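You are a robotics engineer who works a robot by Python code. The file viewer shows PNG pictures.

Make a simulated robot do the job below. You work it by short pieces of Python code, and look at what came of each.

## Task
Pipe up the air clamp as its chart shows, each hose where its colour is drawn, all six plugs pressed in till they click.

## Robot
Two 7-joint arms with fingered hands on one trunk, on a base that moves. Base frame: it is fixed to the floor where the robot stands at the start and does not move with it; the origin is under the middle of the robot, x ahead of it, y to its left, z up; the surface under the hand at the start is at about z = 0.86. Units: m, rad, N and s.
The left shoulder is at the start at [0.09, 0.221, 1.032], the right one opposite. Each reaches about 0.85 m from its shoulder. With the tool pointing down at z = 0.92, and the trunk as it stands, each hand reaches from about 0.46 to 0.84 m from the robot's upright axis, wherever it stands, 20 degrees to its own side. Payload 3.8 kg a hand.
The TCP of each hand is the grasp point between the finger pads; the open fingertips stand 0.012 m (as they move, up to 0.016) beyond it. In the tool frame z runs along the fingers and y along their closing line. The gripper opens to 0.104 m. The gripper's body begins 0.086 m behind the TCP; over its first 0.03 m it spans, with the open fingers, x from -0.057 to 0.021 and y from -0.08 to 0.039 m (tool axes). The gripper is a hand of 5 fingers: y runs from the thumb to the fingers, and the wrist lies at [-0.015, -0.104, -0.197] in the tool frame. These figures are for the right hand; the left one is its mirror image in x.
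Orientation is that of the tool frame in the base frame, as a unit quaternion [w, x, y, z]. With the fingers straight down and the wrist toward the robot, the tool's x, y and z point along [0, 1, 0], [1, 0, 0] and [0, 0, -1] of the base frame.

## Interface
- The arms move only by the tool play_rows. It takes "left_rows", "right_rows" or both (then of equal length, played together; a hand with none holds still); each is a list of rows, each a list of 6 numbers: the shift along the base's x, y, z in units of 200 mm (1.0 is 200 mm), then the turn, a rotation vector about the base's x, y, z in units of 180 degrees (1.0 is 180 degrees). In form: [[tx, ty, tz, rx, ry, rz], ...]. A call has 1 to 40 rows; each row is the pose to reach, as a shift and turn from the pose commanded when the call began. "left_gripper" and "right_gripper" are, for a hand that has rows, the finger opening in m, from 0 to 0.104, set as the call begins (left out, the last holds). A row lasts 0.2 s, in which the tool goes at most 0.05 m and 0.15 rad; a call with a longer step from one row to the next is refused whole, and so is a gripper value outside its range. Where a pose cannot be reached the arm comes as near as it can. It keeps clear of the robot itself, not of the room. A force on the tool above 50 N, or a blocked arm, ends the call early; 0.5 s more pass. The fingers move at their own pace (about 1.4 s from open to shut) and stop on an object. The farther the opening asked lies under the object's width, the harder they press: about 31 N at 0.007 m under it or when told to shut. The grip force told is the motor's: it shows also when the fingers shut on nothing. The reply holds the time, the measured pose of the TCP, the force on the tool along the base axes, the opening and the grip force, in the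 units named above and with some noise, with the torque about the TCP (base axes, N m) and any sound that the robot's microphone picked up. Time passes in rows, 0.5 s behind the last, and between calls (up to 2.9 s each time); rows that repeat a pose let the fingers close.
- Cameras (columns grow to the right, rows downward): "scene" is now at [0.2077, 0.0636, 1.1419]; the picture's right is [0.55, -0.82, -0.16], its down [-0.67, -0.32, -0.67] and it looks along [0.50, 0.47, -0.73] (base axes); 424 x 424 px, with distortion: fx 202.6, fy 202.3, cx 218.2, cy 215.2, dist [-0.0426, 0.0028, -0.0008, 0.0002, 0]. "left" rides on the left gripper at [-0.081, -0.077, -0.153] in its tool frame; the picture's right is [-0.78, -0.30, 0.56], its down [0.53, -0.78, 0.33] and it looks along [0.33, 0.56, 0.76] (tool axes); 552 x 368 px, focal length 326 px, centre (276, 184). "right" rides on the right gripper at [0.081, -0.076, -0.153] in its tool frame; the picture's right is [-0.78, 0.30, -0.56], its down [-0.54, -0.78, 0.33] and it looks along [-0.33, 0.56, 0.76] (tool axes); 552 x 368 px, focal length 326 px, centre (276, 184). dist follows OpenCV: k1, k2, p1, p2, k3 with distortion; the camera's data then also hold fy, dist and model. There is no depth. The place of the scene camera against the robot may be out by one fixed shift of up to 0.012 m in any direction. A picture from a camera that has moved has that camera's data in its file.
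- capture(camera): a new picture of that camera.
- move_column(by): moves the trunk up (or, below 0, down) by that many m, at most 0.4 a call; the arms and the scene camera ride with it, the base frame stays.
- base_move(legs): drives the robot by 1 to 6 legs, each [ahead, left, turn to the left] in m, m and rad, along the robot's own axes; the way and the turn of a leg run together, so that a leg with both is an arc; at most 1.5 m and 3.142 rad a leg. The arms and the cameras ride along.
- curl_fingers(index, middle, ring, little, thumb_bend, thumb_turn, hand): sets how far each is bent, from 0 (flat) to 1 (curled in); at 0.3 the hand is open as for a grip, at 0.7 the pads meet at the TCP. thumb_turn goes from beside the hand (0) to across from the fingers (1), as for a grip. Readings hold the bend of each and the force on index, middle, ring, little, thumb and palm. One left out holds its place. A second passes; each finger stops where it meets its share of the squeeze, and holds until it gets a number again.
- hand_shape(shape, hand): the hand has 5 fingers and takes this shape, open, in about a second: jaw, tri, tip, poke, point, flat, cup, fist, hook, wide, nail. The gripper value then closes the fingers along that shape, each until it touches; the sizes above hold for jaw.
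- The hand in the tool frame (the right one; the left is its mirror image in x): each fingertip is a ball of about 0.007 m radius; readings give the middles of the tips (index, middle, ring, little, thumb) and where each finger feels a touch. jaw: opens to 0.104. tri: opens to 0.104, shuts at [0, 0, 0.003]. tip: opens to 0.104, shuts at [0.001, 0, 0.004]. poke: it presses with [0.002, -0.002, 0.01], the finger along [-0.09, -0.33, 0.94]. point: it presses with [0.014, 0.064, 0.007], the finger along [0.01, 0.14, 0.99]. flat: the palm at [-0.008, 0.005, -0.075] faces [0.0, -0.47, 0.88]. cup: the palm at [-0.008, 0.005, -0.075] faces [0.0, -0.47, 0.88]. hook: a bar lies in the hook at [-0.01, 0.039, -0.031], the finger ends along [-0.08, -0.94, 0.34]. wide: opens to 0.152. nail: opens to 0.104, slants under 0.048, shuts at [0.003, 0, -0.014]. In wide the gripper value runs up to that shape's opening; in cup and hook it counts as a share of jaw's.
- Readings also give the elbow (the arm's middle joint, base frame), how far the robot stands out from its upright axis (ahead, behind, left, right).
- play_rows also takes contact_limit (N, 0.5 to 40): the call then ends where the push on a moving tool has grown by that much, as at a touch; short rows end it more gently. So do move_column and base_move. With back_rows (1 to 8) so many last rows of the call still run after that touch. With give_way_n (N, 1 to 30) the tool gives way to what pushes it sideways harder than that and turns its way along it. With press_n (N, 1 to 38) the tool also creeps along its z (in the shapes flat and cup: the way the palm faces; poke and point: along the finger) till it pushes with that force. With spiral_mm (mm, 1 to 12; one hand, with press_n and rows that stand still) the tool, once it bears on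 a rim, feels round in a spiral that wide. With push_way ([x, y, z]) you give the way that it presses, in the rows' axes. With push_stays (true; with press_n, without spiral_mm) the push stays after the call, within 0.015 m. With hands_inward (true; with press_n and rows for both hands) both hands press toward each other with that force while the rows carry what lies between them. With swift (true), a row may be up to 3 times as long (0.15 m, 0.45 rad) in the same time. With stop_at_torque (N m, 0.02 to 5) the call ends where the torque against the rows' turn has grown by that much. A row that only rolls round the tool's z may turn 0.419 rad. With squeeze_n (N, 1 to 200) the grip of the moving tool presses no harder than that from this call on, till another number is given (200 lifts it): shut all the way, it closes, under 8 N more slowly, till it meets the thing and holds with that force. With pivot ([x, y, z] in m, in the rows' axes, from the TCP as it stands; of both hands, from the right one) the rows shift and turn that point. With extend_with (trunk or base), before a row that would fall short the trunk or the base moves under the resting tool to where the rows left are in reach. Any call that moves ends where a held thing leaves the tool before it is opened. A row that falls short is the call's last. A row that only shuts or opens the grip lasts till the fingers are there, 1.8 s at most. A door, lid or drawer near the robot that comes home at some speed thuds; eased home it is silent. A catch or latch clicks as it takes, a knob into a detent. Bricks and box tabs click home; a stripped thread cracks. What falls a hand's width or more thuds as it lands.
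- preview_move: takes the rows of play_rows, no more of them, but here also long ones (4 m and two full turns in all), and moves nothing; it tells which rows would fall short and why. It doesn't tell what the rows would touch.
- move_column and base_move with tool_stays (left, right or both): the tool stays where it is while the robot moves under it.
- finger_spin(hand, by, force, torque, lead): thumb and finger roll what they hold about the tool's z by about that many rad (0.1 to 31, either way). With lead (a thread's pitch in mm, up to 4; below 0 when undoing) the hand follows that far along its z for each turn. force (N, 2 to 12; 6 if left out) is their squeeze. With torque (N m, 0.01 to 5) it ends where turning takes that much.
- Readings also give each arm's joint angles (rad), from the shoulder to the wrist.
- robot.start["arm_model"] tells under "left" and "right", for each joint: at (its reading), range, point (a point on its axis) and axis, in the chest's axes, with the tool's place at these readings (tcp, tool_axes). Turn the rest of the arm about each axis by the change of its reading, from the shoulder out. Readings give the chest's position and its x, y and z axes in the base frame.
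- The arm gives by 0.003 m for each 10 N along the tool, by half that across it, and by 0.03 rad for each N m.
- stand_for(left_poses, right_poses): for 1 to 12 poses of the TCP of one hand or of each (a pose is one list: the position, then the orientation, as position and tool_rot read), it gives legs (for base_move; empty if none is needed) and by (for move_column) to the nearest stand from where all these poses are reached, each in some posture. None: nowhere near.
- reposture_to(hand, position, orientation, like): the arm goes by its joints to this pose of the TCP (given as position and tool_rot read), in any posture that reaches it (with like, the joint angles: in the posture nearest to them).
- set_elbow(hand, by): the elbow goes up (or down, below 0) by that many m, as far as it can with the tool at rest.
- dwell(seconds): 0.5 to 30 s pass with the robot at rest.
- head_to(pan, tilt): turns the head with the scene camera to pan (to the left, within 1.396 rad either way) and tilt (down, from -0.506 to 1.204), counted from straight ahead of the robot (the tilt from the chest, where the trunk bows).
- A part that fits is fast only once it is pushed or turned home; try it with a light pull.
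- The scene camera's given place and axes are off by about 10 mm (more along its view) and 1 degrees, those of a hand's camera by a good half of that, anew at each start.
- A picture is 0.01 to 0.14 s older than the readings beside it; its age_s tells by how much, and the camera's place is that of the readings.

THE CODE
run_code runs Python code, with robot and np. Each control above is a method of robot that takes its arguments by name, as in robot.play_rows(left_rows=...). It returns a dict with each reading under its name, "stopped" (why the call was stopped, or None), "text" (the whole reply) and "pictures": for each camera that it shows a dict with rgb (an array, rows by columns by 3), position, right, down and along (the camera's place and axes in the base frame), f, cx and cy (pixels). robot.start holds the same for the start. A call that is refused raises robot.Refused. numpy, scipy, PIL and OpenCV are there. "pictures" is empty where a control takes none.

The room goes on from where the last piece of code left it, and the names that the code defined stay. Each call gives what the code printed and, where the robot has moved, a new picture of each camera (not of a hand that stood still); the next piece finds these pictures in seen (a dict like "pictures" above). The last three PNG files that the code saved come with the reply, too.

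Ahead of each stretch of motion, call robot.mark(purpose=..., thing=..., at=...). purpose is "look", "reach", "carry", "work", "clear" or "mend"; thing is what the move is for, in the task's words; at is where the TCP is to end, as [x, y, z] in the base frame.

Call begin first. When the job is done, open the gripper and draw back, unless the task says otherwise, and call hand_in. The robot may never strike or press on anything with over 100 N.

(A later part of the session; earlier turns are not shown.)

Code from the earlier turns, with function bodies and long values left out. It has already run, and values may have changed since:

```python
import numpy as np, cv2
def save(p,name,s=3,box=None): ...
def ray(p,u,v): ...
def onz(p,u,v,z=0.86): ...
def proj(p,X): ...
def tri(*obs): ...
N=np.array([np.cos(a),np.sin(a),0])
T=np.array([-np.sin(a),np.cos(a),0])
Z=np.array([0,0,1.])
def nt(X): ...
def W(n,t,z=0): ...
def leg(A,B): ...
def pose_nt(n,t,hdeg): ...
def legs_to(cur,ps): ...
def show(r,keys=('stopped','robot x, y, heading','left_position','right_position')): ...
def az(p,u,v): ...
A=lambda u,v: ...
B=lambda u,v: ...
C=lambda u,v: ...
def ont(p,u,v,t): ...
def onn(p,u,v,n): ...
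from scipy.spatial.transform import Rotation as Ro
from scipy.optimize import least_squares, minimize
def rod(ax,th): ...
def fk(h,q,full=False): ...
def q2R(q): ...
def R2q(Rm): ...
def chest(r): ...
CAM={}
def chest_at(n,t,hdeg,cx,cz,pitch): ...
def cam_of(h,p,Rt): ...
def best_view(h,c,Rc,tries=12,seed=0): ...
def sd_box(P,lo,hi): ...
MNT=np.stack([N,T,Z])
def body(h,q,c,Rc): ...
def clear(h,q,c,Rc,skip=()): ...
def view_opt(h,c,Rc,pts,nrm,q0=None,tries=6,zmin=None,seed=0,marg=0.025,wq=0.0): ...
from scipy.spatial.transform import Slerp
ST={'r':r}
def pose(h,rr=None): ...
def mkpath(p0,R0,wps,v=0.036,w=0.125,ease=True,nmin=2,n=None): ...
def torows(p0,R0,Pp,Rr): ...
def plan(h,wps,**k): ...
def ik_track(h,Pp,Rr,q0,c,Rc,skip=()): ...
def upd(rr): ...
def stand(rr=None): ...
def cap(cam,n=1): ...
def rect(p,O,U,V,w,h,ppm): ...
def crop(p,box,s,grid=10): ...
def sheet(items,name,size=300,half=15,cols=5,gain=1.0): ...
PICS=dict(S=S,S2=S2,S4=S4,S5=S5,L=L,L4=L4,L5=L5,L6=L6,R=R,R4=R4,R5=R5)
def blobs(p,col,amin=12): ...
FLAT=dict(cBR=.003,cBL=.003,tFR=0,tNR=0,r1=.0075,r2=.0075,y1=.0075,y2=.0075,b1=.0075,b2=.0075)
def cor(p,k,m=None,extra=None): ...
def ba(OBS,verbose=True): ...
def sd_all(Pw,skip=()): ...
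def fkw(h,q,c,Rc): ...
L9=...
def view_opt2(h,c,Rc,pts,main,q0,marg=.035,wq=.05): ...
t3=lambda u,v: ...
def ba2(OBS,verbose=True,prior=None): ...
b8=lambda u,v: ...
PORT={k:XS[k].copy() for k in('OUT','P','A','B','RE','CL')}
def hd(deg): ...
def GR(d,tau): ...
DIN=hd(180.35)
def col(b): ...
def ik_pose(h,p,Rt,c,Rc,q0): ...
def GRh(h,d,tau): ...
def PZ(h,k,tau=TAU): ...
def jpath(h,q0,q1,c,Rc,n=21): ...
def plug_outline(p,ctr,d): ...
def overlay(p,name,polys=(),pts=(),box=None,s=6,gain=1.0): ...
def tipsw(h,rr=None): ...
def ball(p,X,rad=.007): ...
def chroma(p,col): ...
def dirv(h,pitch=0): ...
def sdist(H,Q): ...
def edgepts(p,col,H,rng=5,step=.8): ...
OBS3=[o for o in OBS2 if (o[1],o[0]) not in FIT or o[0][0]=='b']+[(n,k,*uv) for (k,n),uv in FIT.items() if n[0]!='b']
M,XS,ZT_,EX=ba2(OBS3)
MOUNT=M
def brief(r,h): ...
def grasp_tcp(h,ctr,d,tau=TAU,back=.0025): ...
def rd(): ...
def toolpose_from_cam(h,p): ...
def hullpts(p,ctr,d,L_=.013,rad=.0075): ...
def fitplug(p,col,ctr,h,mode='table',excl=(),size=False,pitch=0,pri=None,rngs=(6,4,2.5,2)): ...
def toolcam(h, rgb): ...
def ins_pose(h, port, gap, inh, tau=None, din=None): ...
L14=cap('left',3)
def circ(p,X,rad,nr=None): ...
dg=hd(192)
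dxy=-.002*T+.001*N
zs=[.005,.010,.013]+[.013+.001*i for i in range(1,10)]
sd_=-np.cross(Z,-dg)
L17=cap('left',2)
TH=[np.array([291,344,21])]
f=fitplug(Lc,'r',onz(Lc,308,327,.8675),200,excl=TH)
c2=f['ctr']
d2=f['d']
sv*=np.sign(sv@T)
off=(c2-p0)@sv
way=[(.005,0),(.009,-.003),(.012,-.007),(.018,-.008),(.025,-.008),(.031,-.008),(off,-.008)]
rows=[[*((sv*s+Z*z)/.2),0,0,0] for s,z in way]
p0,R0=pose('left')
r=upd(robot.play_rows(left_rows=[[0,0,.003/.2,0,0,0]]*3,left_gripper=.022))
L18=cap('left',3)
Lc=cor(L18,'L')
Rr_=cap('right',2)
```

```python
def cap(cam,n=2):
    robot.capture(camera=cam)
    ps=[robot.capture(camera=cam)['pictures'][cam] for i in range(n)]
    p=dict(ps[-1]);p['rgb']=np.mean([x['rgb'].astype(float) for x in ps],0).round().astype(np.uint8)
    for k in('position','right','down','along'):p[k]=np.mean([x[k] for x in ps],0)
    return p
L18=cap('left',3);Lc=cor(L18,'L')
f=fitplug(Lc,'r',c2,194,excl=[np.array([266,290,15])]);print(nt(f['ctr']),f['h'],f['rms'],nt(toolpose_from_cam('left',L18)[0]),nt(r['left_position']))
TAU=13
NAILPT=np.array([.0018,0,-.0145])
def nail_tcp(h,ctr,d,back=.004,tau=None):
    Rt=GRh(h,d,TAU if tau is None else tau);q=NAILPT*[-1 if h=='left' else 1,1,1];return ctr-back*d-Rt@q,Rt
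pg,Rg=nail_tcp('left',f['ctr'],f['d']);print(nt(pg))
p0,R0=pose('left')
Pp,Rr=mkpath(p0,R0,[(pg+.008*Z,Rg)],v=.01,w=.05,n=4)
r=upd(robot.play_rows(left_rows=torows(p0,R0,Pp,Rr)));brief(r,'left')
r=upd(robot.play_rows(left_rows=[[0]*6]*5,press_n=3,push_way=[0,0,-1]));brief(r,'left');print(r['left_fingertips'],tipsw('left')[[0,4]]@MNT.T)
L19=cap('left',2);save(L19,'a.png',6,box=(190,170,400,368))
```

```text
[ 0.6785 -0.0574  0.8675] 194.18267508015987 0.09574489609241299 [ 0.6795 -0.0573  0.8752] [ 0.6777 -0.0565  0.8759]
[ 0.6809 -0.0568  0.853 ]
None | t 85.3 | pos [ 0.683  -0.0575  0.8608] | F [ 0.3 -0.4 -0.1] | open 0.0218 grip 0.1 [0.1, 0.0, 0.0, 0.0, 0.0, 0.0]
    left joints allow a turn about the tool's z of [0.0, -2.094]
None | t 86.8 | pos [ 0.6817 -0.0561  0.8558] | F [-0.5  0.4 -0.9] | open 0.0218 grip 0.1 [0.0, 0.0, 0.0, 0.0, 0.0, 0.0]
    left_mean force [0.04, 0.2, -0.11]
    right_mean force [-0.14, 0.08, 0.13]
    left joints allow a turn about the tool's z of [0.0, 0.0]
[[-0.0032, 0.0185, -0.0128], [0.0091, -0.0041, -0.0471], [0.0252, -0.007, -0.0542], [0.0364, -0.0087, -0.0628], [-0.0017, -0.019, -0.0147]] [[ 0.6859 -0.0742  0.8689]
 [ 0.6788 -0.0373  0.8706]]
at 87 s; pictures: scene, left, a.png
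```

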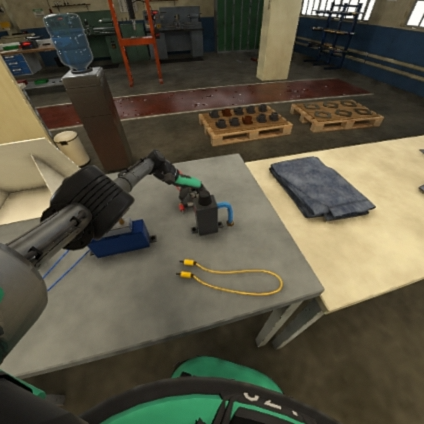

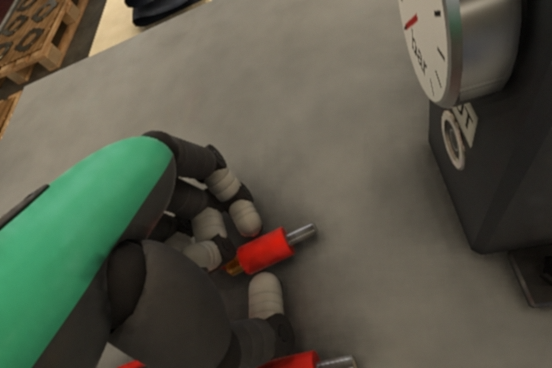

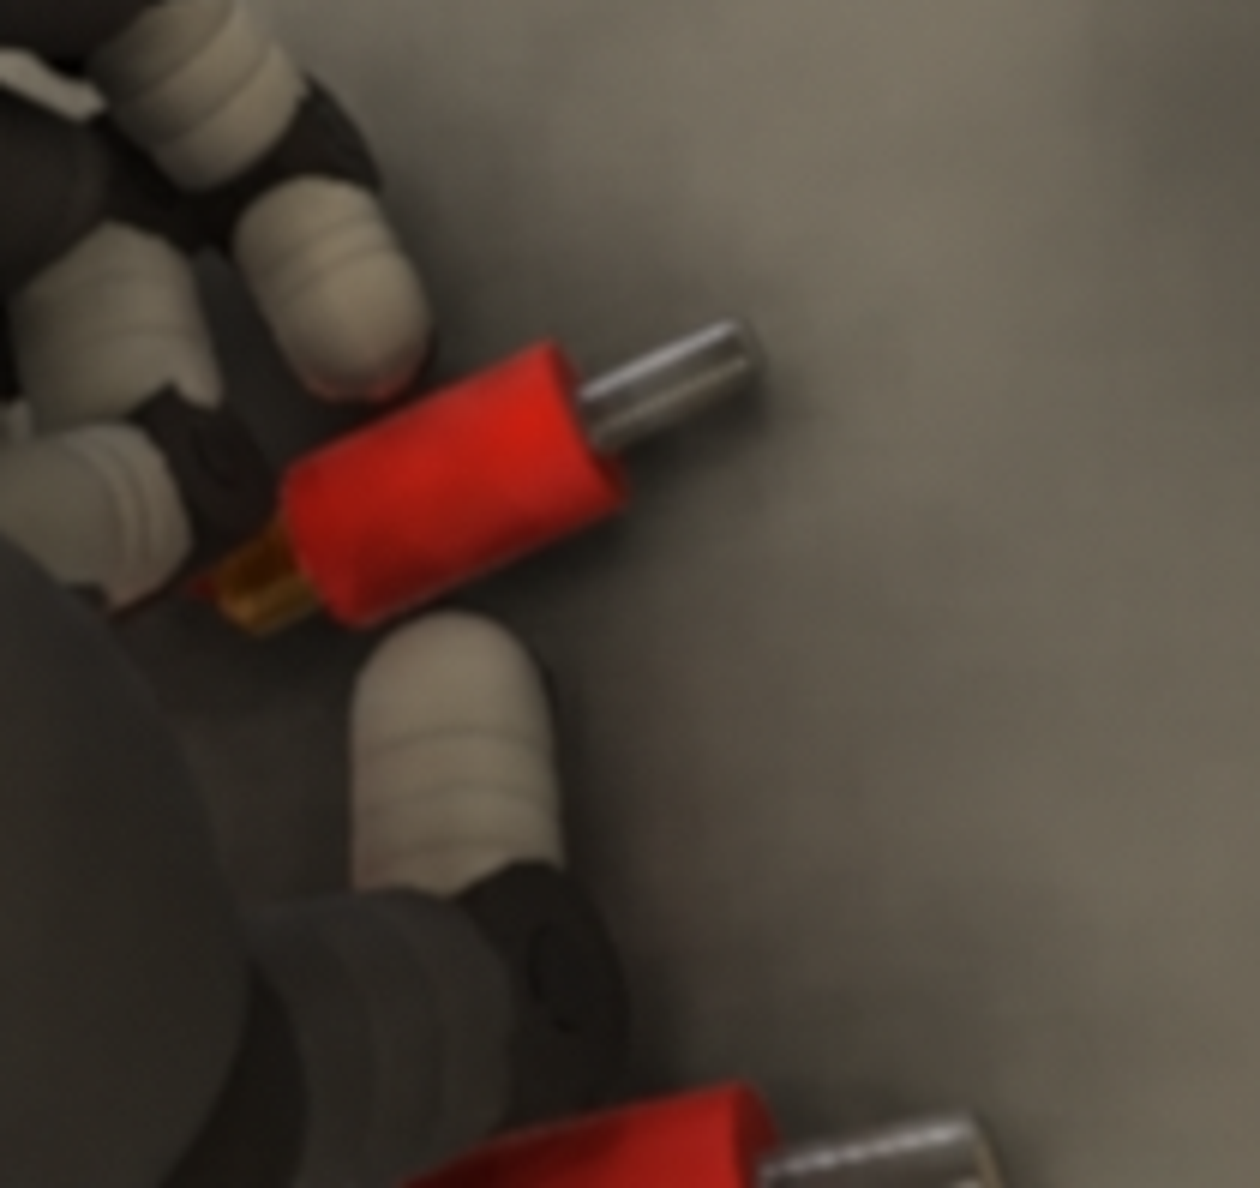

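```python
print(r['left_joint angles'],r['chest position'])
r=upd(robot.play_rows(left_rows=[[0,0,-.002/.2,0,0,0]]*6,press_n=3,push_way=[0,0,-1]));brief(r,'left');print(r['left_joint angles'],r['left_fingertips'],tipsw('left')[[0,4]]@MNT.T)
```

```text
[1.136, 0.318, -0.689, 0.195, 1.51, -1.166, -1.196] [-0.002, 0.0303, 1.2736]
None | t 87.5 | pos [ 0.6809 -0.056   0.8537] | F [1.  0.1 3. ] | open 0.0221 grip 0.0 [0.9, 0.0, 0.0, 0.0, 1.8, 0.0]
    left_touch [[0.0002, 0.0152, -0.0073], None, None, None, [0.0016, -0.0215, -0.0079]]
    left hand out of reach, approached as far as the arm can row 2 (row 2: the arm is stretched; short by 0.0 m and 0.0 rad)
    left joints allow a turn about the tool's z of [0.0, 0.0]
[1.133, 0.316, -0.686, 0.192, 1.51, -1.162, -1.201] [[-0.0029, 0.0176, -0.0142], [0.0091, -0.0041, -0.0471], [0.0252, -0.007, -0.0542], [0.0364, -0.0087, -0.0628], [-0.0017, -0.019, -0.0147]] [[ 0.6854 -0.073   0.8682]
 [ 0.678  -0.0371  0.8684]]
at 88 s; pictures: scene
```

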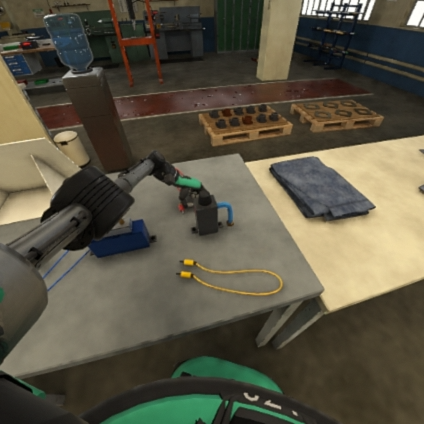

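```python
r=upd(robot.play_rows(left_rows=[[0]*6]*5,left_gripper=0,squeeze_n=5,press_n=3,push_way=[0,0,-1]));brief(r,'left');print(r['left_fingertips'])
if r['left_opening']>.006 and r['left_grasp_force']>2:
    r=upd(robot.play_rows(left_rows=[[0,0,.008*i/.2,0,0,0] for i in (.5,1.5,2.5,3)]));brief(r,'left');print(r['left_fingertips'])
L20=cap('left',2);save(L20,'a.png',7,box=(190,170,380,340))
```

```text
None | t 89.0 | pos [ 0.6807 -0.0561  0.8533] | F [ 0.1 -0.3  2.3] | open 0.0109 grip 5.0 [5.7, 0.1, 0.0, 0.1, 5.5, 0.1]
    left_mean force [0.09, -0.1, 2.35]
    left_touch [[-0.0024, 0.0075, -0.0133], None, None, None, [-0.0021, -0.0082, -0.0142]]
    right_mean force [0.13, -0.02, -0.07]
    left joints allow a turn about the tool's z of [0.0, 0.0]
[[-0.003, 0.0116, -0.014], [0.0092, -0.0044, -0.0539], [0.025, -0.0066, -0.0613], [0.0368, -0.0072, -0.0671], [-0.0032, -0.013, -0.0148]]
None | t 90.3 | pos [ 0.6805 -0.0558  0.8762] | F [ 1.   0.3 -0.1] | open 0.0109 grip 2.9 [3.0, 0.1, 0.0, 0.0, 3.0, 0.0]
    left_touch [[-0.003, 0.0072, -0.0145], None, None, None, [-0.0024, -0.008, -0.0143]]
    left joints allow a turn about the tool's z of [0.0, -2.269]
[[-0.0037, 0.0127, -0.0129], [0.0093, -0.0031, -0.0553], [0.0243, -0.0054, -0.0604], [0.0375, -0.0073, -0.0667], [-0.0032, -0.013, -0.0148]]
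at 90 s; pictures: scene, left, a.png
```

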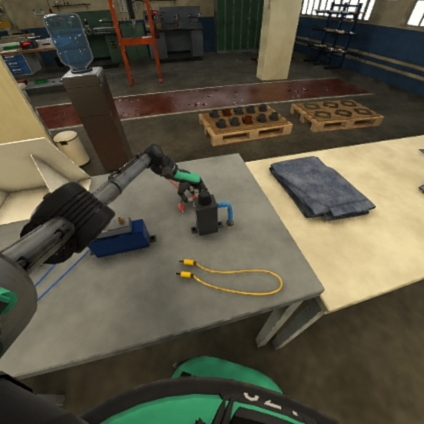

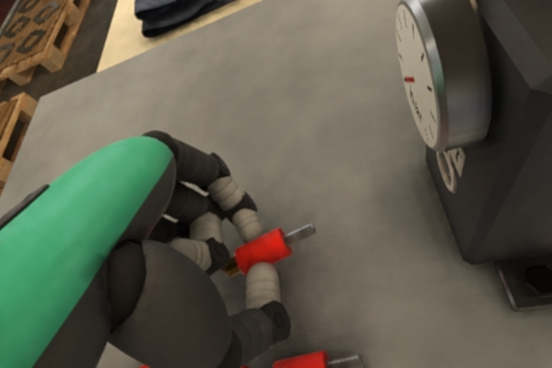

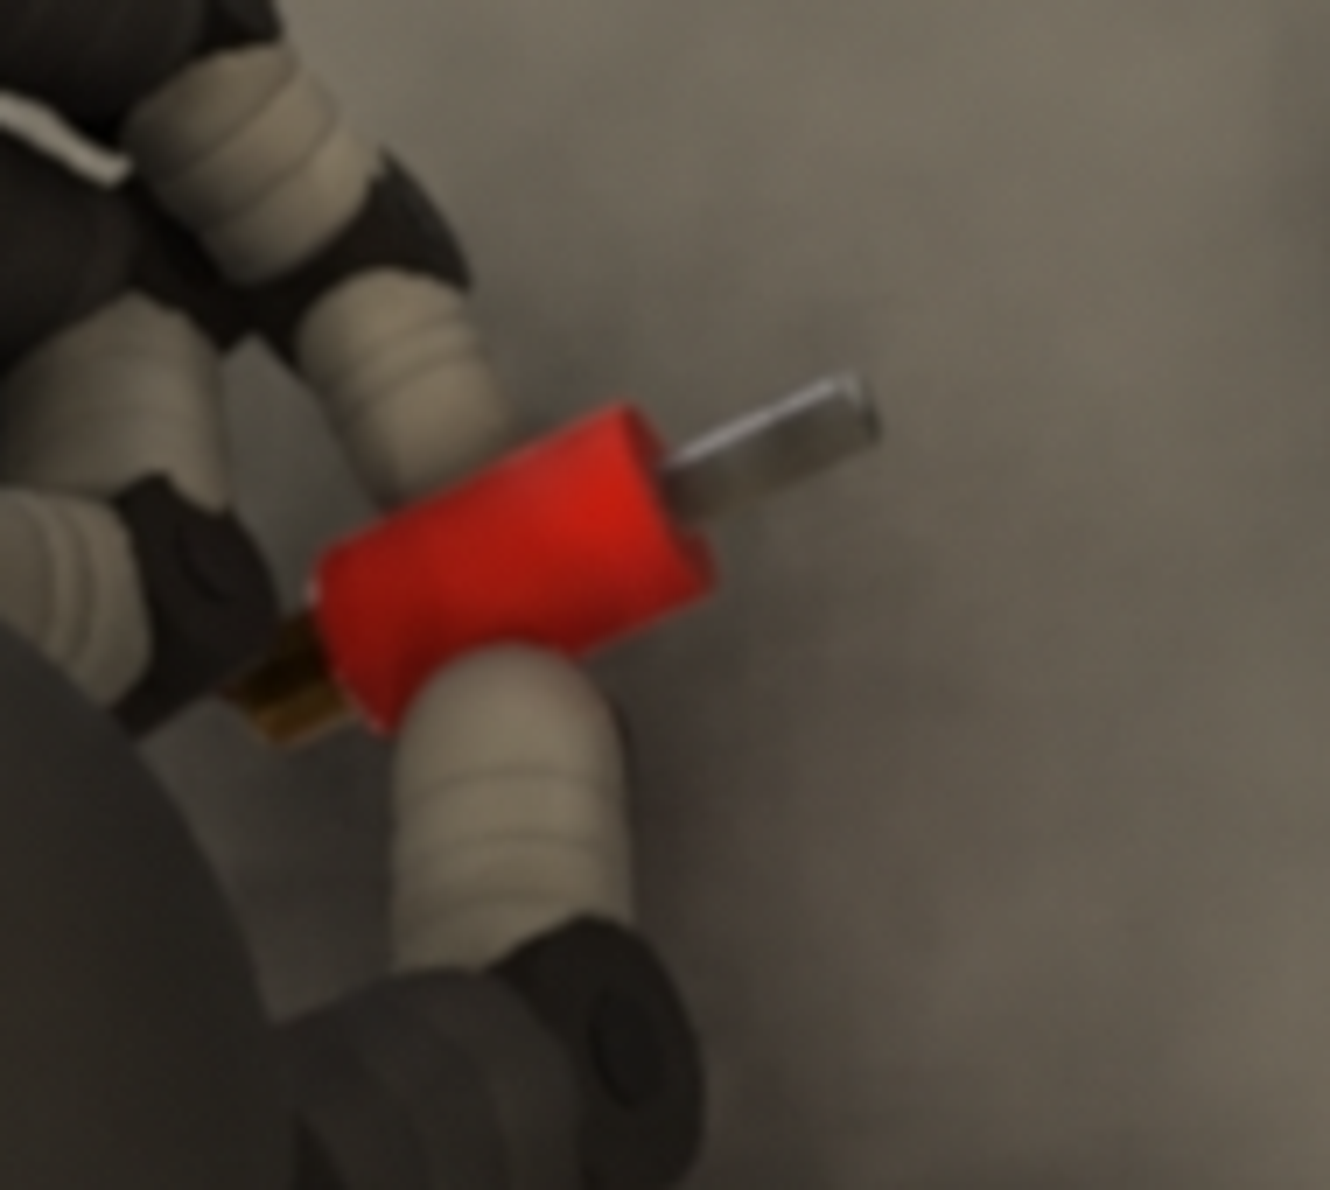

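```python
def touches(h,rr=None):
    t_=(rr or ST['r']).get(h+'_touch');return np.array(t_[0]),np.array(t_[4])
def inhand(h,pic,col,guess,tch=None,name='a.png',port=None,excl=None,s=8):
    pc=cor(pic,h[0].upper());pT,RT=toolpose_from_cam(h,pic)
    ti,tt=tch if tch is not None else touches(h);m=pT+RT@((ti+tt)/2);yv=RT@((ti-tt)/np.linalg.norm(ti-tt))
    def pri(c,d):
        e=(m-c)-((m-c)@d)*d;return np.r_[e/.0006,d@yv/.06]
    c0,d0=pT+RT@guess[0],RT@guess[1]
    th=proj(pc,pT+RT@(tt+[0,-.0065,0]))[0]
    ex=[np.r_[th,18.]] if excl is None else excl
    f=fitplug(pc,col,c0,np.degrees(np.arctan2(d0@T,d0@N)),mode='free',pitch=np.degrees(np.arcsin(d0[2])),pri=pri,excl=ex)
    c,d=f['ctr'],f['d'];uv=proj(pc,c)[0]
    polys=[hullpts(pc,c,d),circ(pc,c+.027*d,.0032,d),circ(pc,c+.013*d,.0075,d),circ(pc,c-.0215*d,.0045,d)]
    box=(uv[0]-70,uv[1]-60,uv[0]+70,uv[1]+50)
    if port is not None:
        polys+=[circ(pc,port,.011),circ(pc,port,.0033)];up=proj(pc,port)[0];box=(min(box[0],up[0]-30),min(box[1],up[1]-35),max(box[2],up[0]+30),max(box[3],up[1]+35))
    overlay(pc,name,polys,box=box,s=s,gain=1.5)
    print('plug',nt(c),'head',round(f['h']%360,1),'pitch',round(f['pitch'],1),'rms',round(f['rms'],2),'tool',RT.T@(c-pT),RT.T@d)
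    if port is not None: print('tip-port mm',(nt(c+.027*d-port)*1000).round(1))
    return (RT.T@(c-pT),RT.T@d),c,d
pT,RT=toolpose_from_cam('left',L20)
INH,cw,dw=inhand('left',L20,'r',(np.array([-.005,0,-.014]),RT.T@hd(194)))
```

```text
plug [ 0.6793 -0.0552  0.8882] head 193.9 pitch 2.6 rms 0.1 tool [-0.0055 -0.0011 -0.012 ] [-0.9831  0.0011  0.1832]
at 90 s; pictures: a.png
```

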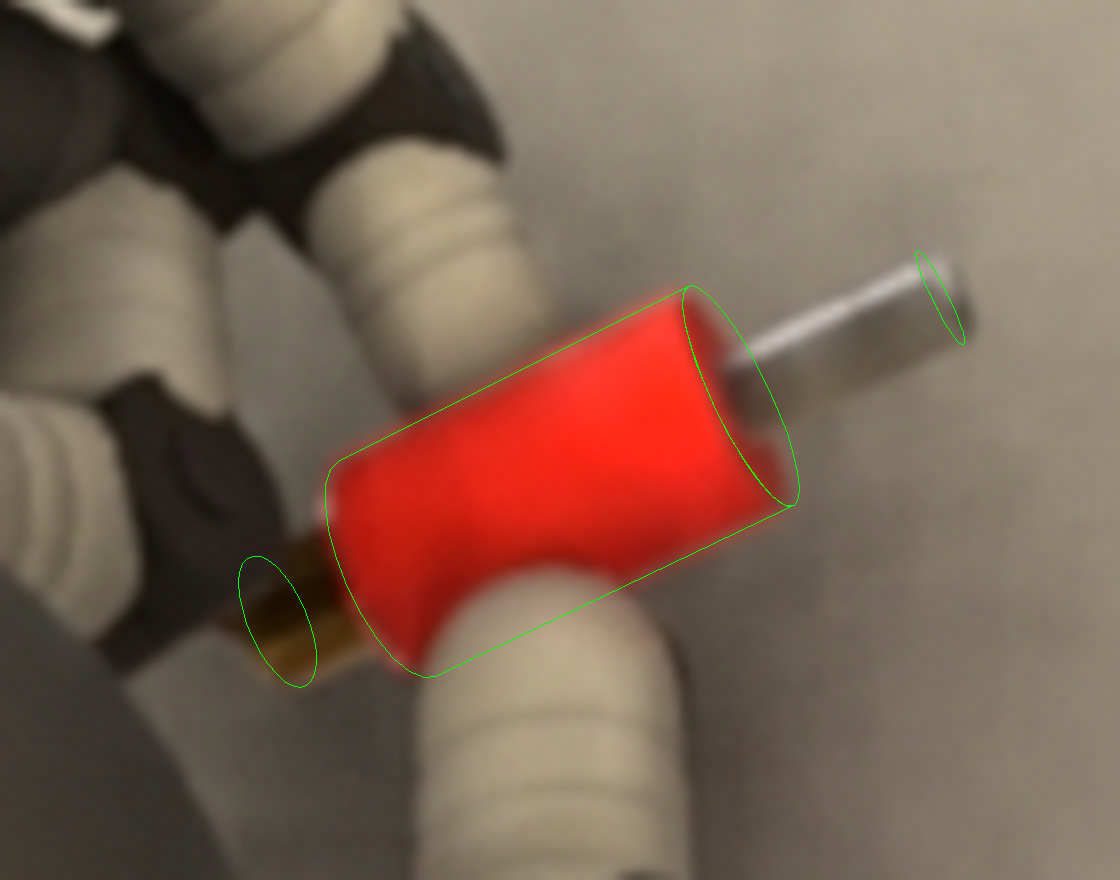

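```python
CAM['left']=(np.array([-.0798,-.0763,-.1518]),CAM['left'][1])
Lc=cor(L19,'L');up=proj(Lc,PORT['OUT'])[0];print(up)
overlay(Lc,'a.png',[circ(Lc,PORT['OUT']-DIN*.001,.011),circ(Lc,PORT['OUT'],.0033)],box=(up[0]-40,up[1]-50,up[0]+40,up[1]+50),s=10,gain=2.2)
Lc=cor(L9,'L');up=proj(Lc,PORT['A'])[0]
overlay(Lc,'b.png',[circ(Lc,PORT['A']-DIN*.001,.011),circ(Lc,PORT['A'],.0033)],box=(up[0]-40,up[1]-40,up[0]+40,up[1]+40),s=10,gain=1.6)
print(nt(toolpose_from_cam('left',L20)[0]),nt(r['left_position']),Ro.from_matrix(toolpose_from_cam('left',L20)[1]@pose('left')[1].T).as_rotvec())
```

```text
[455.7528 133.2505]
[ 0.6811 -0.0552  0.8767] [ 0.6805 -0.0558  0.8762] [0.0022 0.0005 0.0019]
at 90 s; pictures: a.png, b.png
```

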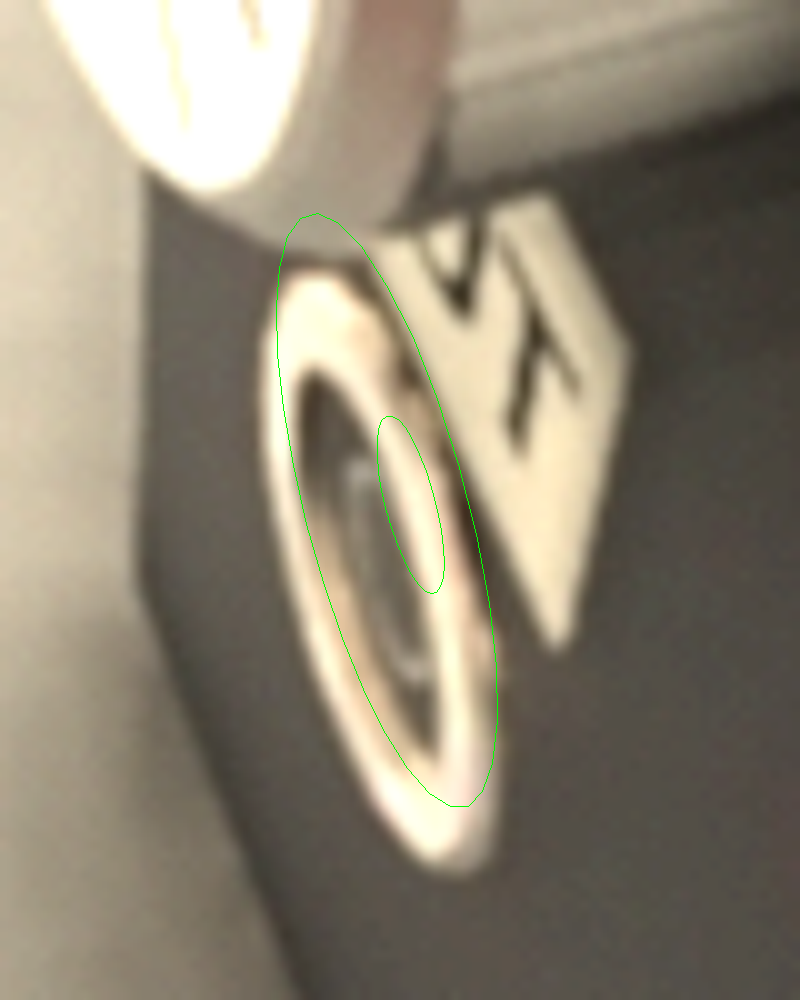

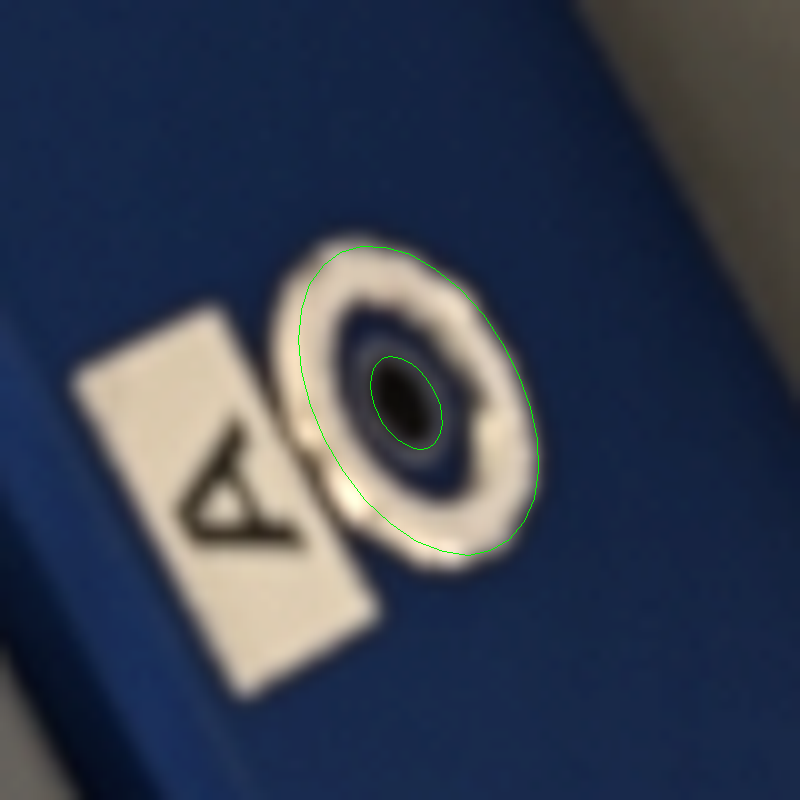

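```python
PICS.update(L18=L18,L19=L19,L14=L14,L17=L17)
ex=[('OUT','L19',453.5,139.3)]
for k,e in (('L18',[np.array([266,290,15])]),('L19',[np.array([265,289,16])]),('L17',[np.array([291,344,21])])):
    pc=cor(PICS[k],'L');f=fitplug(pc,'r',W(.6785,-.0574,.8675),194,excl=e);print(k,nt(f['ctr']),f['h'],f['rms']);ex.append(('r2b',k,*(proj(pc,f['ctr'])[0]-.25)))
FLAT['r2b']=.0075
import inspect
def ba3(OBS,zt=.860,verbose=True):
    names=sorted({o[0] for o in OBS});pk=sorted({o[1] for o in OBS});ix={n:i for i,n in enumerate(names)}
    X0=[]
    for n in names:
        ob=[(cor(PICS[k],k[0]),u,v) for m,k,u,v in OBS if m==n]
        X0.append(XS[n] if n in XS else (onz(*ob[0],zt+FLAT[n]) if n in FLAT else tri(*ob)[0]))
    x0=np.r_[MOUNT['S'],MOUNT['L'],MOUNT['R'],zt,-.25,-.25,np.zeros(6*len(pk)),np.ravel(X0)]
    sg=np.array([.004]*3+[.008]*3);grp={k:[j for j,o in enumerate(OBS) if o[1]==k] for k in pk};UV=np.array([o[2:] for o in OBS])
    def res(x,parts=False):
        M={k:x[6*i:6*i+6] for i,k in enumerate('SLR')};E=x[21:21+6*len(pk)].reshape(-1,6);X=x[21+6*len(pk):].reshape(-1,3)
        e=np.zeros((len(OBS),2))
        for i,k in enumerate(pk):
            e[grp[k]]=proj(cor(PICS[k],k[0],M[k[0]],E[i]),X[[ix[OBS[j][0]] for j in grp[k]]])+x[19:21]-UV[grp[k]]
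        if parts:return M,E,X,e
        g=lambda n:X[ix[n]]
        con=[(g(n)[2]-g('A')[2])/.0005 for n in('P','B','CL','RE','OUT')]+[(g(n)-g('A'))@N/.0005 for n in 'PB']+[(g('CL')-g('RE'))@N/.0007,(x[18]-zt)/.0003]
        return np.r_[e.ravel()/.5,M['S']/sg/1.7,M['L']/sg,M['R']/sg,(x[19:21]+.25)/.25,(E/([.0008]*3+[.002]*3)).ravel(),[(X[i,2]-x[18]-FLAT[n])/.0005 for i,n in enumerate(names) if n in FLAT],con]
    s=least_squares(res,x0,loss='soft_l1',x_scale='jac',max_nfev=15)
    M,E,X,e=res(s.x,True);cov=np.linalg.pinv(s.jac.T@s.jac);sd=np.sqrt(np.diag(cov))
    if verbose:
        print('rms',np.sqrt((e**2).mean()))
        for i,k in enumerate('SLR'):print(k,M[k],sd[6*i:6*i+6])
        for i,(n,x) in enumerate(zip(names,X)):
            if n in PORT or n[0] in 'yb':print(n,nt(x),sd[21+6*len(pk)+3*i:][:3])
        for o,ee in zip(OBS,e):
            if np.abs(ee).max()>1.0:print(o,ee)
    return M,dict(zip(names,X)),dict(zip(pk,E))
OBS4=OBS3+ex
M,XS,EX=ba3(OBS4);MOUNT=M
print({k:(EX[k]*1000).round(1) for k in('L9','L10','L12','L17','L18','L19')})
for k in PORT:PORT[k]=XS[k].copy()
INH,cw,dw=inhand('left',L20,'r',INH,port=PORT['OUT'],s=5)
```

```text
L18 [ 0.6785 -0.0574  0.8675] 194.1827566056945 0.09575758197319108
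L19 [ 0.6787 -0.0565  0.8675] 194.1353621478732 0.1811177442162412
L17 [ 0.6786 -0.0579  0.8675] 194.14607520520647 0.06510047759875853
rms 0.23237843000583053
S [-0.0094 -0.0033 -0.0033  0.0048 -0.0103 -0.007 ] [0.0015 0.0016 0.0014 0.0025 0.0021 0.0019]
L [ 0.0036 -0.0051  0.0081  0.0064 -0.0053 -0.0074] [0.001  0.0008 0.0007 0.002  0.002  0.0018]
R [-0.0009 -0.0002 -0.0077  0.0019  0.0003 -0.0016] [0.0026 0.0023 0.002  0.0032 0.0034 0.0028]
A [0.5873 0.1986 0.9046] [0.0008 0.0006 0.0012]
B [0.5873 0.2482 0.9046] [0.0009 0.0007 0.0013]
CL [0.5844 0.6406 0.9047] [0.0012 0.0009 0.0013]
OUT [ 0.5892 -0.0711  0.9046] [0.0007 0.0012 0.0013]
P [0.5876 0.1485 0.9045] [0.0008 0.0006 0.0013]
RE [0.5849 0.4962 0.9044] [0.0008 0.0009 0.0013]
b1 [0.3895 0.5513 0.8675] [0.0011 0.001  0.0005]
b2 [0.3627 0.5232 0.8676] [0.0011 0.001  0.0005]
y1 [0.4451 0.0094 0.8675] [0.0009 0.0008 0.0005]
y2 [0.409  0.0236 0.8674] [0.0009 0.0008 0.0005]
('cBR', 'S2', 350.6, 234.8) [-1.0094 -0.4115]
('r1', 'S', 276.4, 152.5) [0.6846 1.3397]
{'L9': array([ 0.2, -0.2, -0.3,  0.2, -0.2,  0.6]), 'L10': array([-0.2,  0.1, -0.1,  0.7, -0. , -0.4]), 'L12': array([-0., -0., -0., -0.,  0.,  0.]), 'L17': array([-0.1,  0.1, -0. ,  0.1,  0.1,  0. ]), 'L18': array([ 0. , -0.1,  0. , -0.1, -0. , -0.1]), 'L19': array([-0.1, -0.8,  0.5, -0.6,  0. , -0. ])}
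plug [ 0.6793 -0.0551  0.8895] head 193.8 pitch 2.8 rms 0.1 tool [-0.0046 -0.0005 -0.0121] [-0.9837 -0.0008  0.18  ]
tip-port mm [ 64.    9.6 -13.8]
at 90 s; pictures: a.png
```

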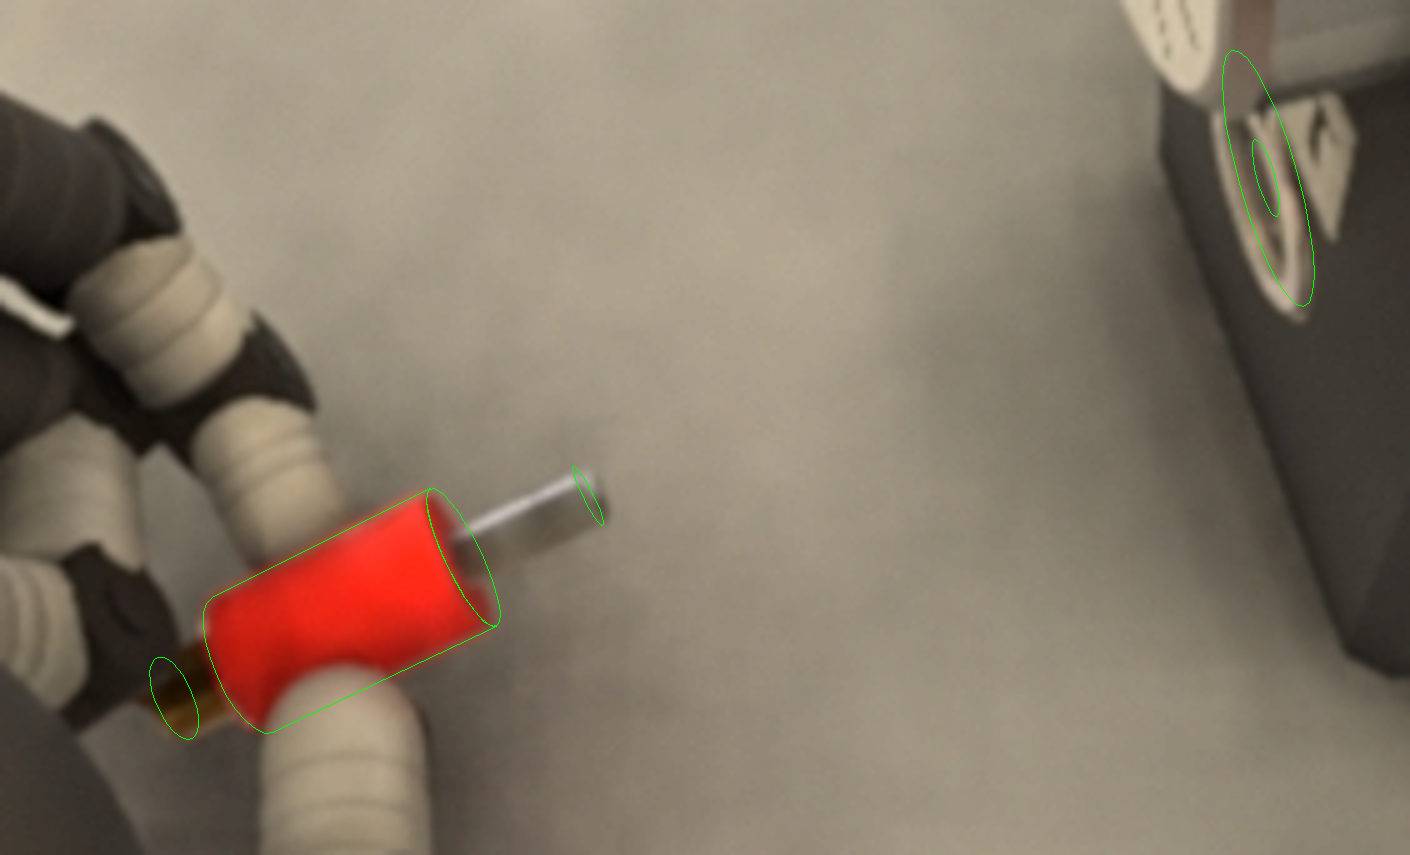

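```python
PORT['OUT']=W(.5892,-.0704,.9045)
INH=(INH[0]+[0,-.0002,-.0007],INH[1])
pi_,Ri=ins_pose('left',PORT['OUT'],.010,INH);p0,R0=pose('left')
rows,Pp,Rr=plan('left',[(pi_-.02*DIN,Slerp([0,1],Ro.from_matrix([R0,Ri]))(.85).as_matrix()),(pi_,Ri)],v=.012,w=.06)
robot.mark(purpose="carry",thing="red hose plug to regulator OUT",at=list(pi_))
r=upd(robot.play_rows(left_rows=rows));brief(r,'left');print(nt(pi_))
L21=cap('left',2)
INH2,cw,dw=inhand('left',L21,'r',INH,port=PORT['OUT'],s=7)
Rr_=cap('right',2);Rc_=cor(Rr_,'R');overlay(Rc_,'b.png',[hullpts(Rc_,cw,dw)],box=(0,130,120,260),s=8,gain=1.5)
```

```text
None | t 92.3 | pos [ 0.6301 -0.072   0.8891] | F [-0.1  0.6 -0.2] | open 0.0109 grip 2.6 [3.0, 0.0, 0.0, 0.1, 3.0, 0.1]
    left_touch [[-0.0023, 0.0073, -0.013], None, None, None, [-0.0028, -0.0077, -0.0148]]
    left joints allow a turn about the tool's z of [0.349, -2.793]
[ 0.6284 -0.0709  0.8911]
plug [ 0.6272 -0.0705  0.9012] head 181.0 pitch 1.2 rms 0.17 tool [-0.0042 -0.0002 -0.0115] [-0.9871  0.0036  0.1606]
tip-port mm [11.  -0.6 -2.7]
at 92 s; pictures: scene, left, a.png, b.png
```

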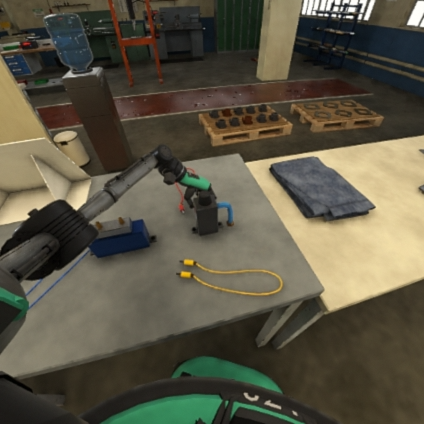

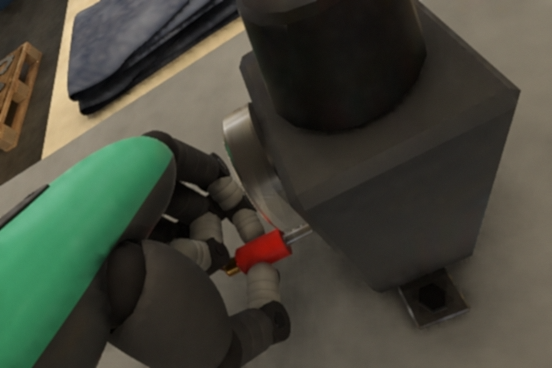

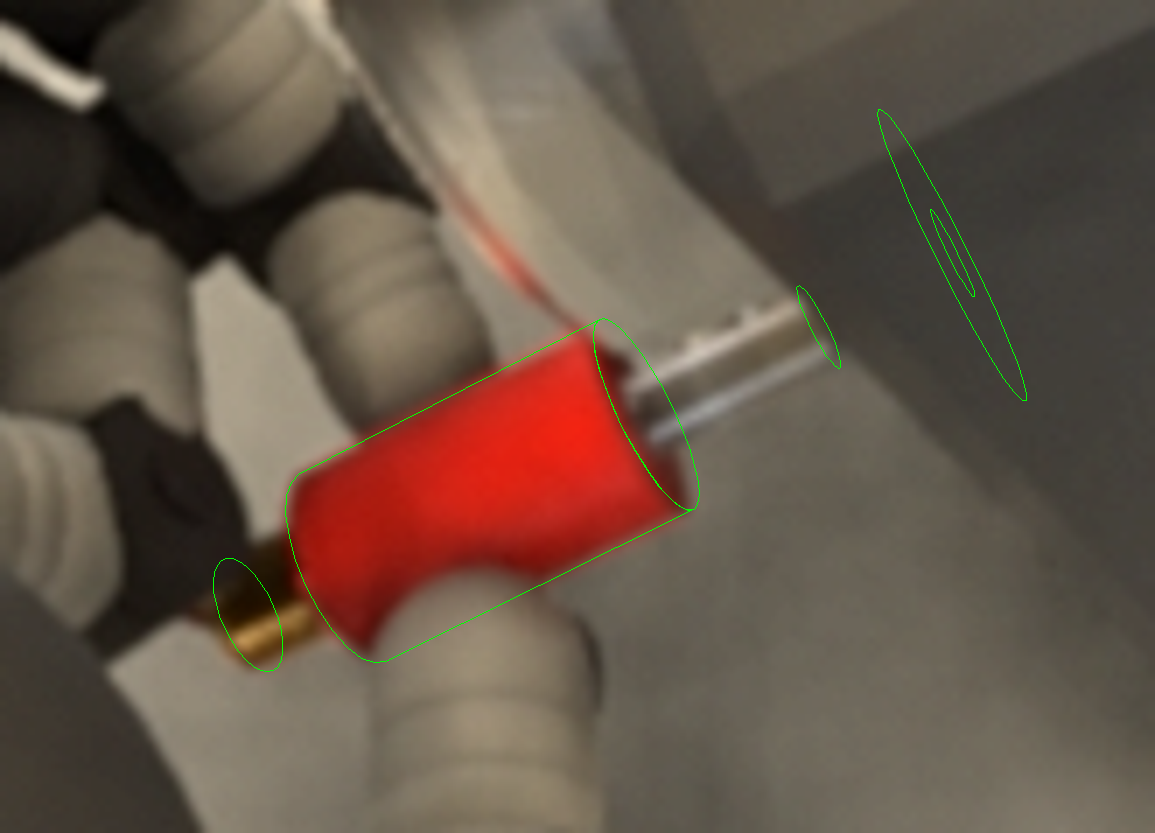

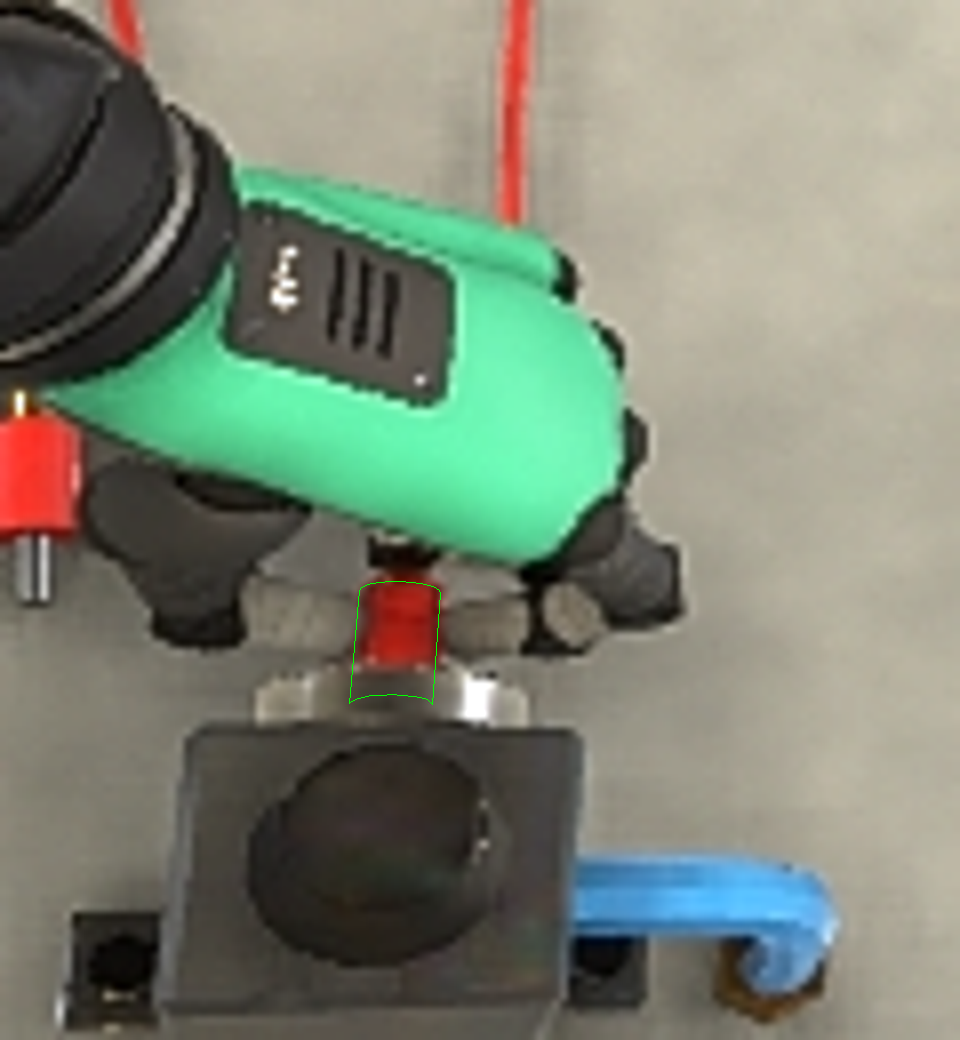

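```python
def tip_by_reading(h,inh,rr=None):
    p,Rt=pose(h,rr);return p+Rt@(inh[0]+.027*inh[1])
INH=(np.array([-.0045,-.0003,-.0130]),(INH[1]+INH2[1])/2)
tp=tip_by_reading('left',INH);e=PORT['OUT']-tp;print(nt(e)*1000)
lat=e-(e@DIN)*DIN;gap=e@DIN
steps=[.003,.006]+list(np.arange(.008,gap+.0121,.0015))
rows=[[*((lat*min(1,(i+1)/2)+DIN*s)/.2),0,0,0] for i,s in enumerate(steps)]
robot.mark(purpose="work",thing="red hose plug into regulator OUT",at=list(pose('left')[0]+lat+DIN*(gap+.014)))
r=upd(robot.play_rows(left_rows=rows,contact_limit=2.5));brief(r,'left');print('tip-port',nt(tip_by_reading('left',INH)-PORT['OUT'])*1000);print(r['text'][-400:])
L22=cap('left',2);save(L22,'a.png',7,box=(190,170,380,340))
```

```text
[-11.8875   1.7238   1.4733]
stopped in row 10 (left hand): the force on the tool changed by as much as was asked; the commanded pose now lies on the row's line, as far along as the tool got | t 94.7 | pos [ 0.6151 -0.0701  0.8923] | F [ 0.7  0.1 -0.5] | open 0.0109 grip 3.7 [3.1, 0.1, 0.0, 0.0, 2.8, 0.0]
    left_touch [[-0.0027, 0.0077, -0.0136], None, None, None, [-0.0022, -0.0087, -0.0152]]
    left joints allow a turn about the tool's z of [0.524, -2.967]
    stopped in row 10 (left hand) the force on the tool changed by as much as was asked; the commanded pose now lies on the row's line, as far along as the tool got
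tip-port [-3.1322  0.1215  1.7711]
eading: [0.0218, 0.0277, -0.121]
stands out: [0.633, 0.338, 0.439, 0.35]
chest position: [-0.0034, 0.0295, 1.2736]
chest axes: [[0.9926, -0.1166, -0.0349], [0.1167, 0.9932, -0.0001], [0.0347, -0.004, 0.9994]]
head pan, tilt: [0.25, 0.798]
stopped in row 10 (left hand): the force on the tool changed by as much as was asked; the commanded pose now lies on the row's line, as far along as the tool got
at 95 s; pictures: scene, left, a.png
```

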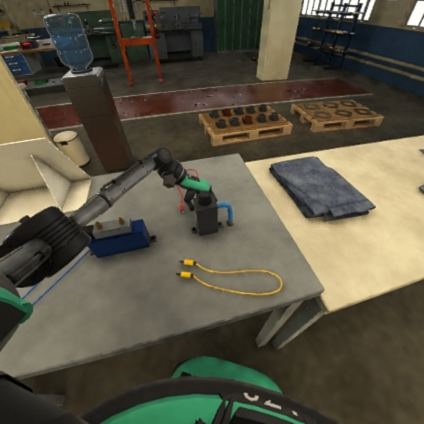

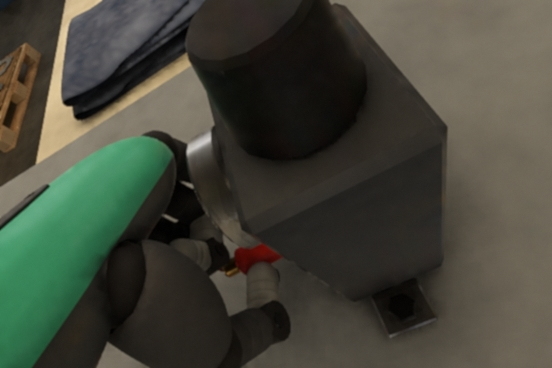

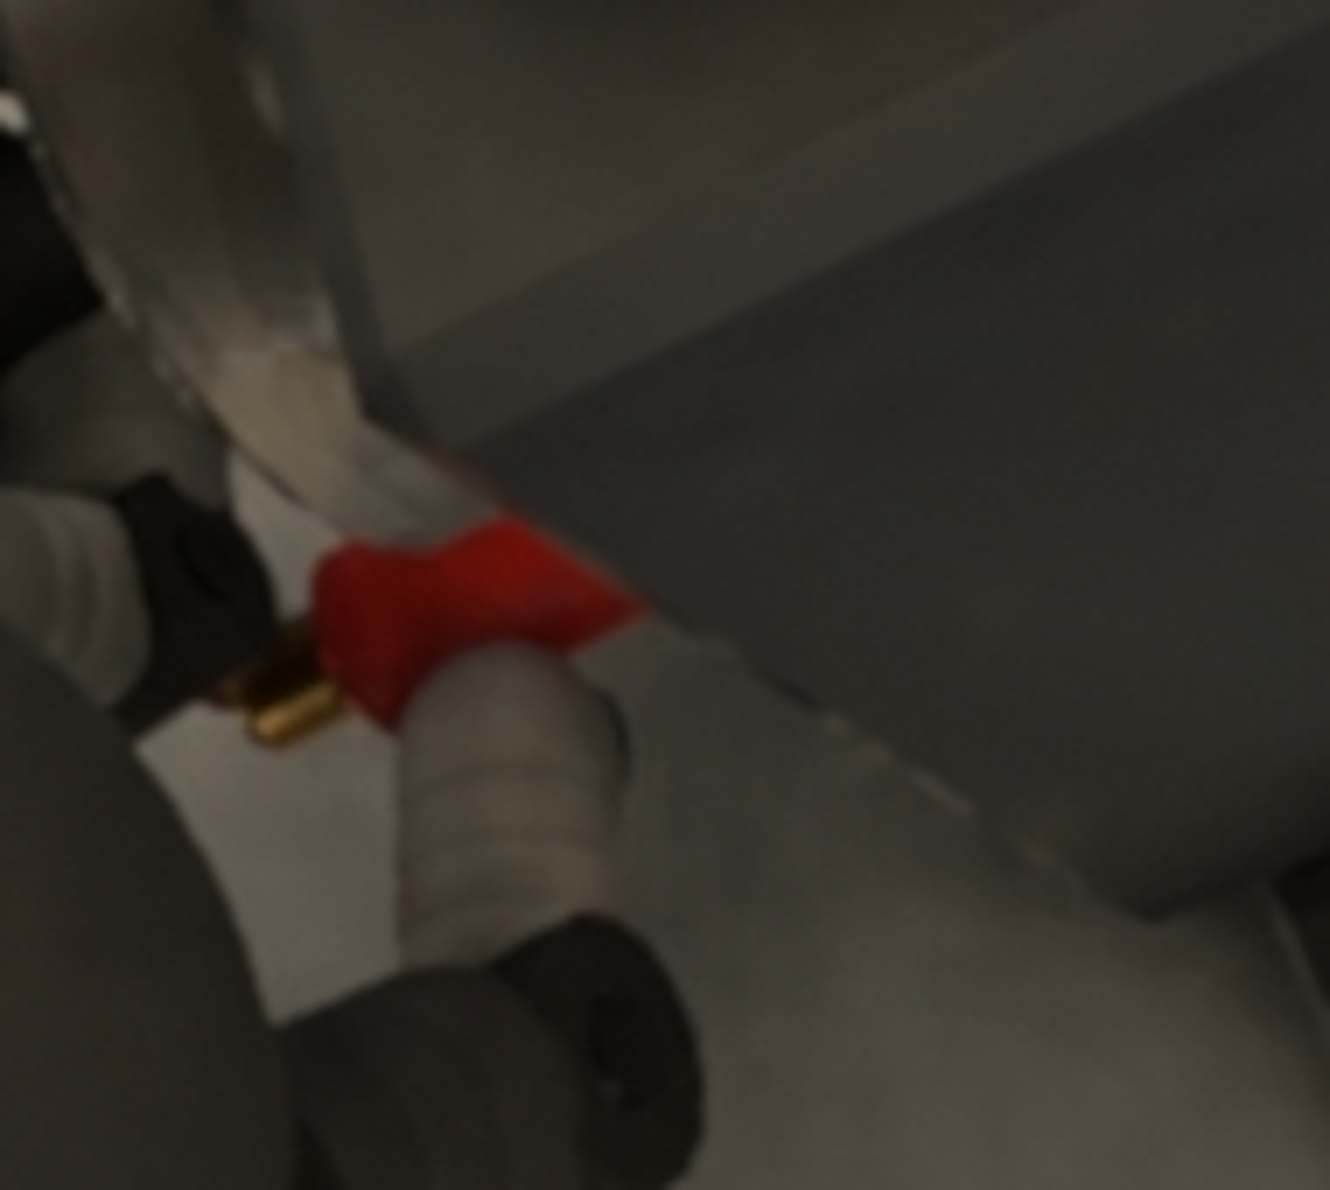

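```python
rows=[[0,0,-.0012/.2,0,0,0]]*7
r=upd(robot.play_rows(left_rows=rows,left_gripper=0,squeeze_n=8,press_n=3.5,push_way=list(DIN)));brief(r,'left');print('tip-port',nt(tip_by_reading('left',INH)-PORT['OUT'])*1000)
L22=cap('left',2);save(L22,'a.png',7,box=(190,170,380,340))
```

```text
None | t 96.2 | pos [ 0.6135 -0.07    0.8898] | F [ 4.3 -0.6  0.4] | open 0.0102 grip 7.8 [6.2, 0.0, 0.0, 0.1, 5.3, 0.0]
    left_mean force [3.38, 0.61, -0.08]
    left_touch [[-0.0039, 0.0074, -0.0143], None, None, None, [-0.0016, -0.0081, -0.015]]
    right_mean force [0.1, -0.09, 0.22]
    left joints allow a turn about the tool's z of [0.524, -2.967]
tip-port [-4.703   0.2103 -0.7184]
at 96 s; pictures: scene, a.png
```

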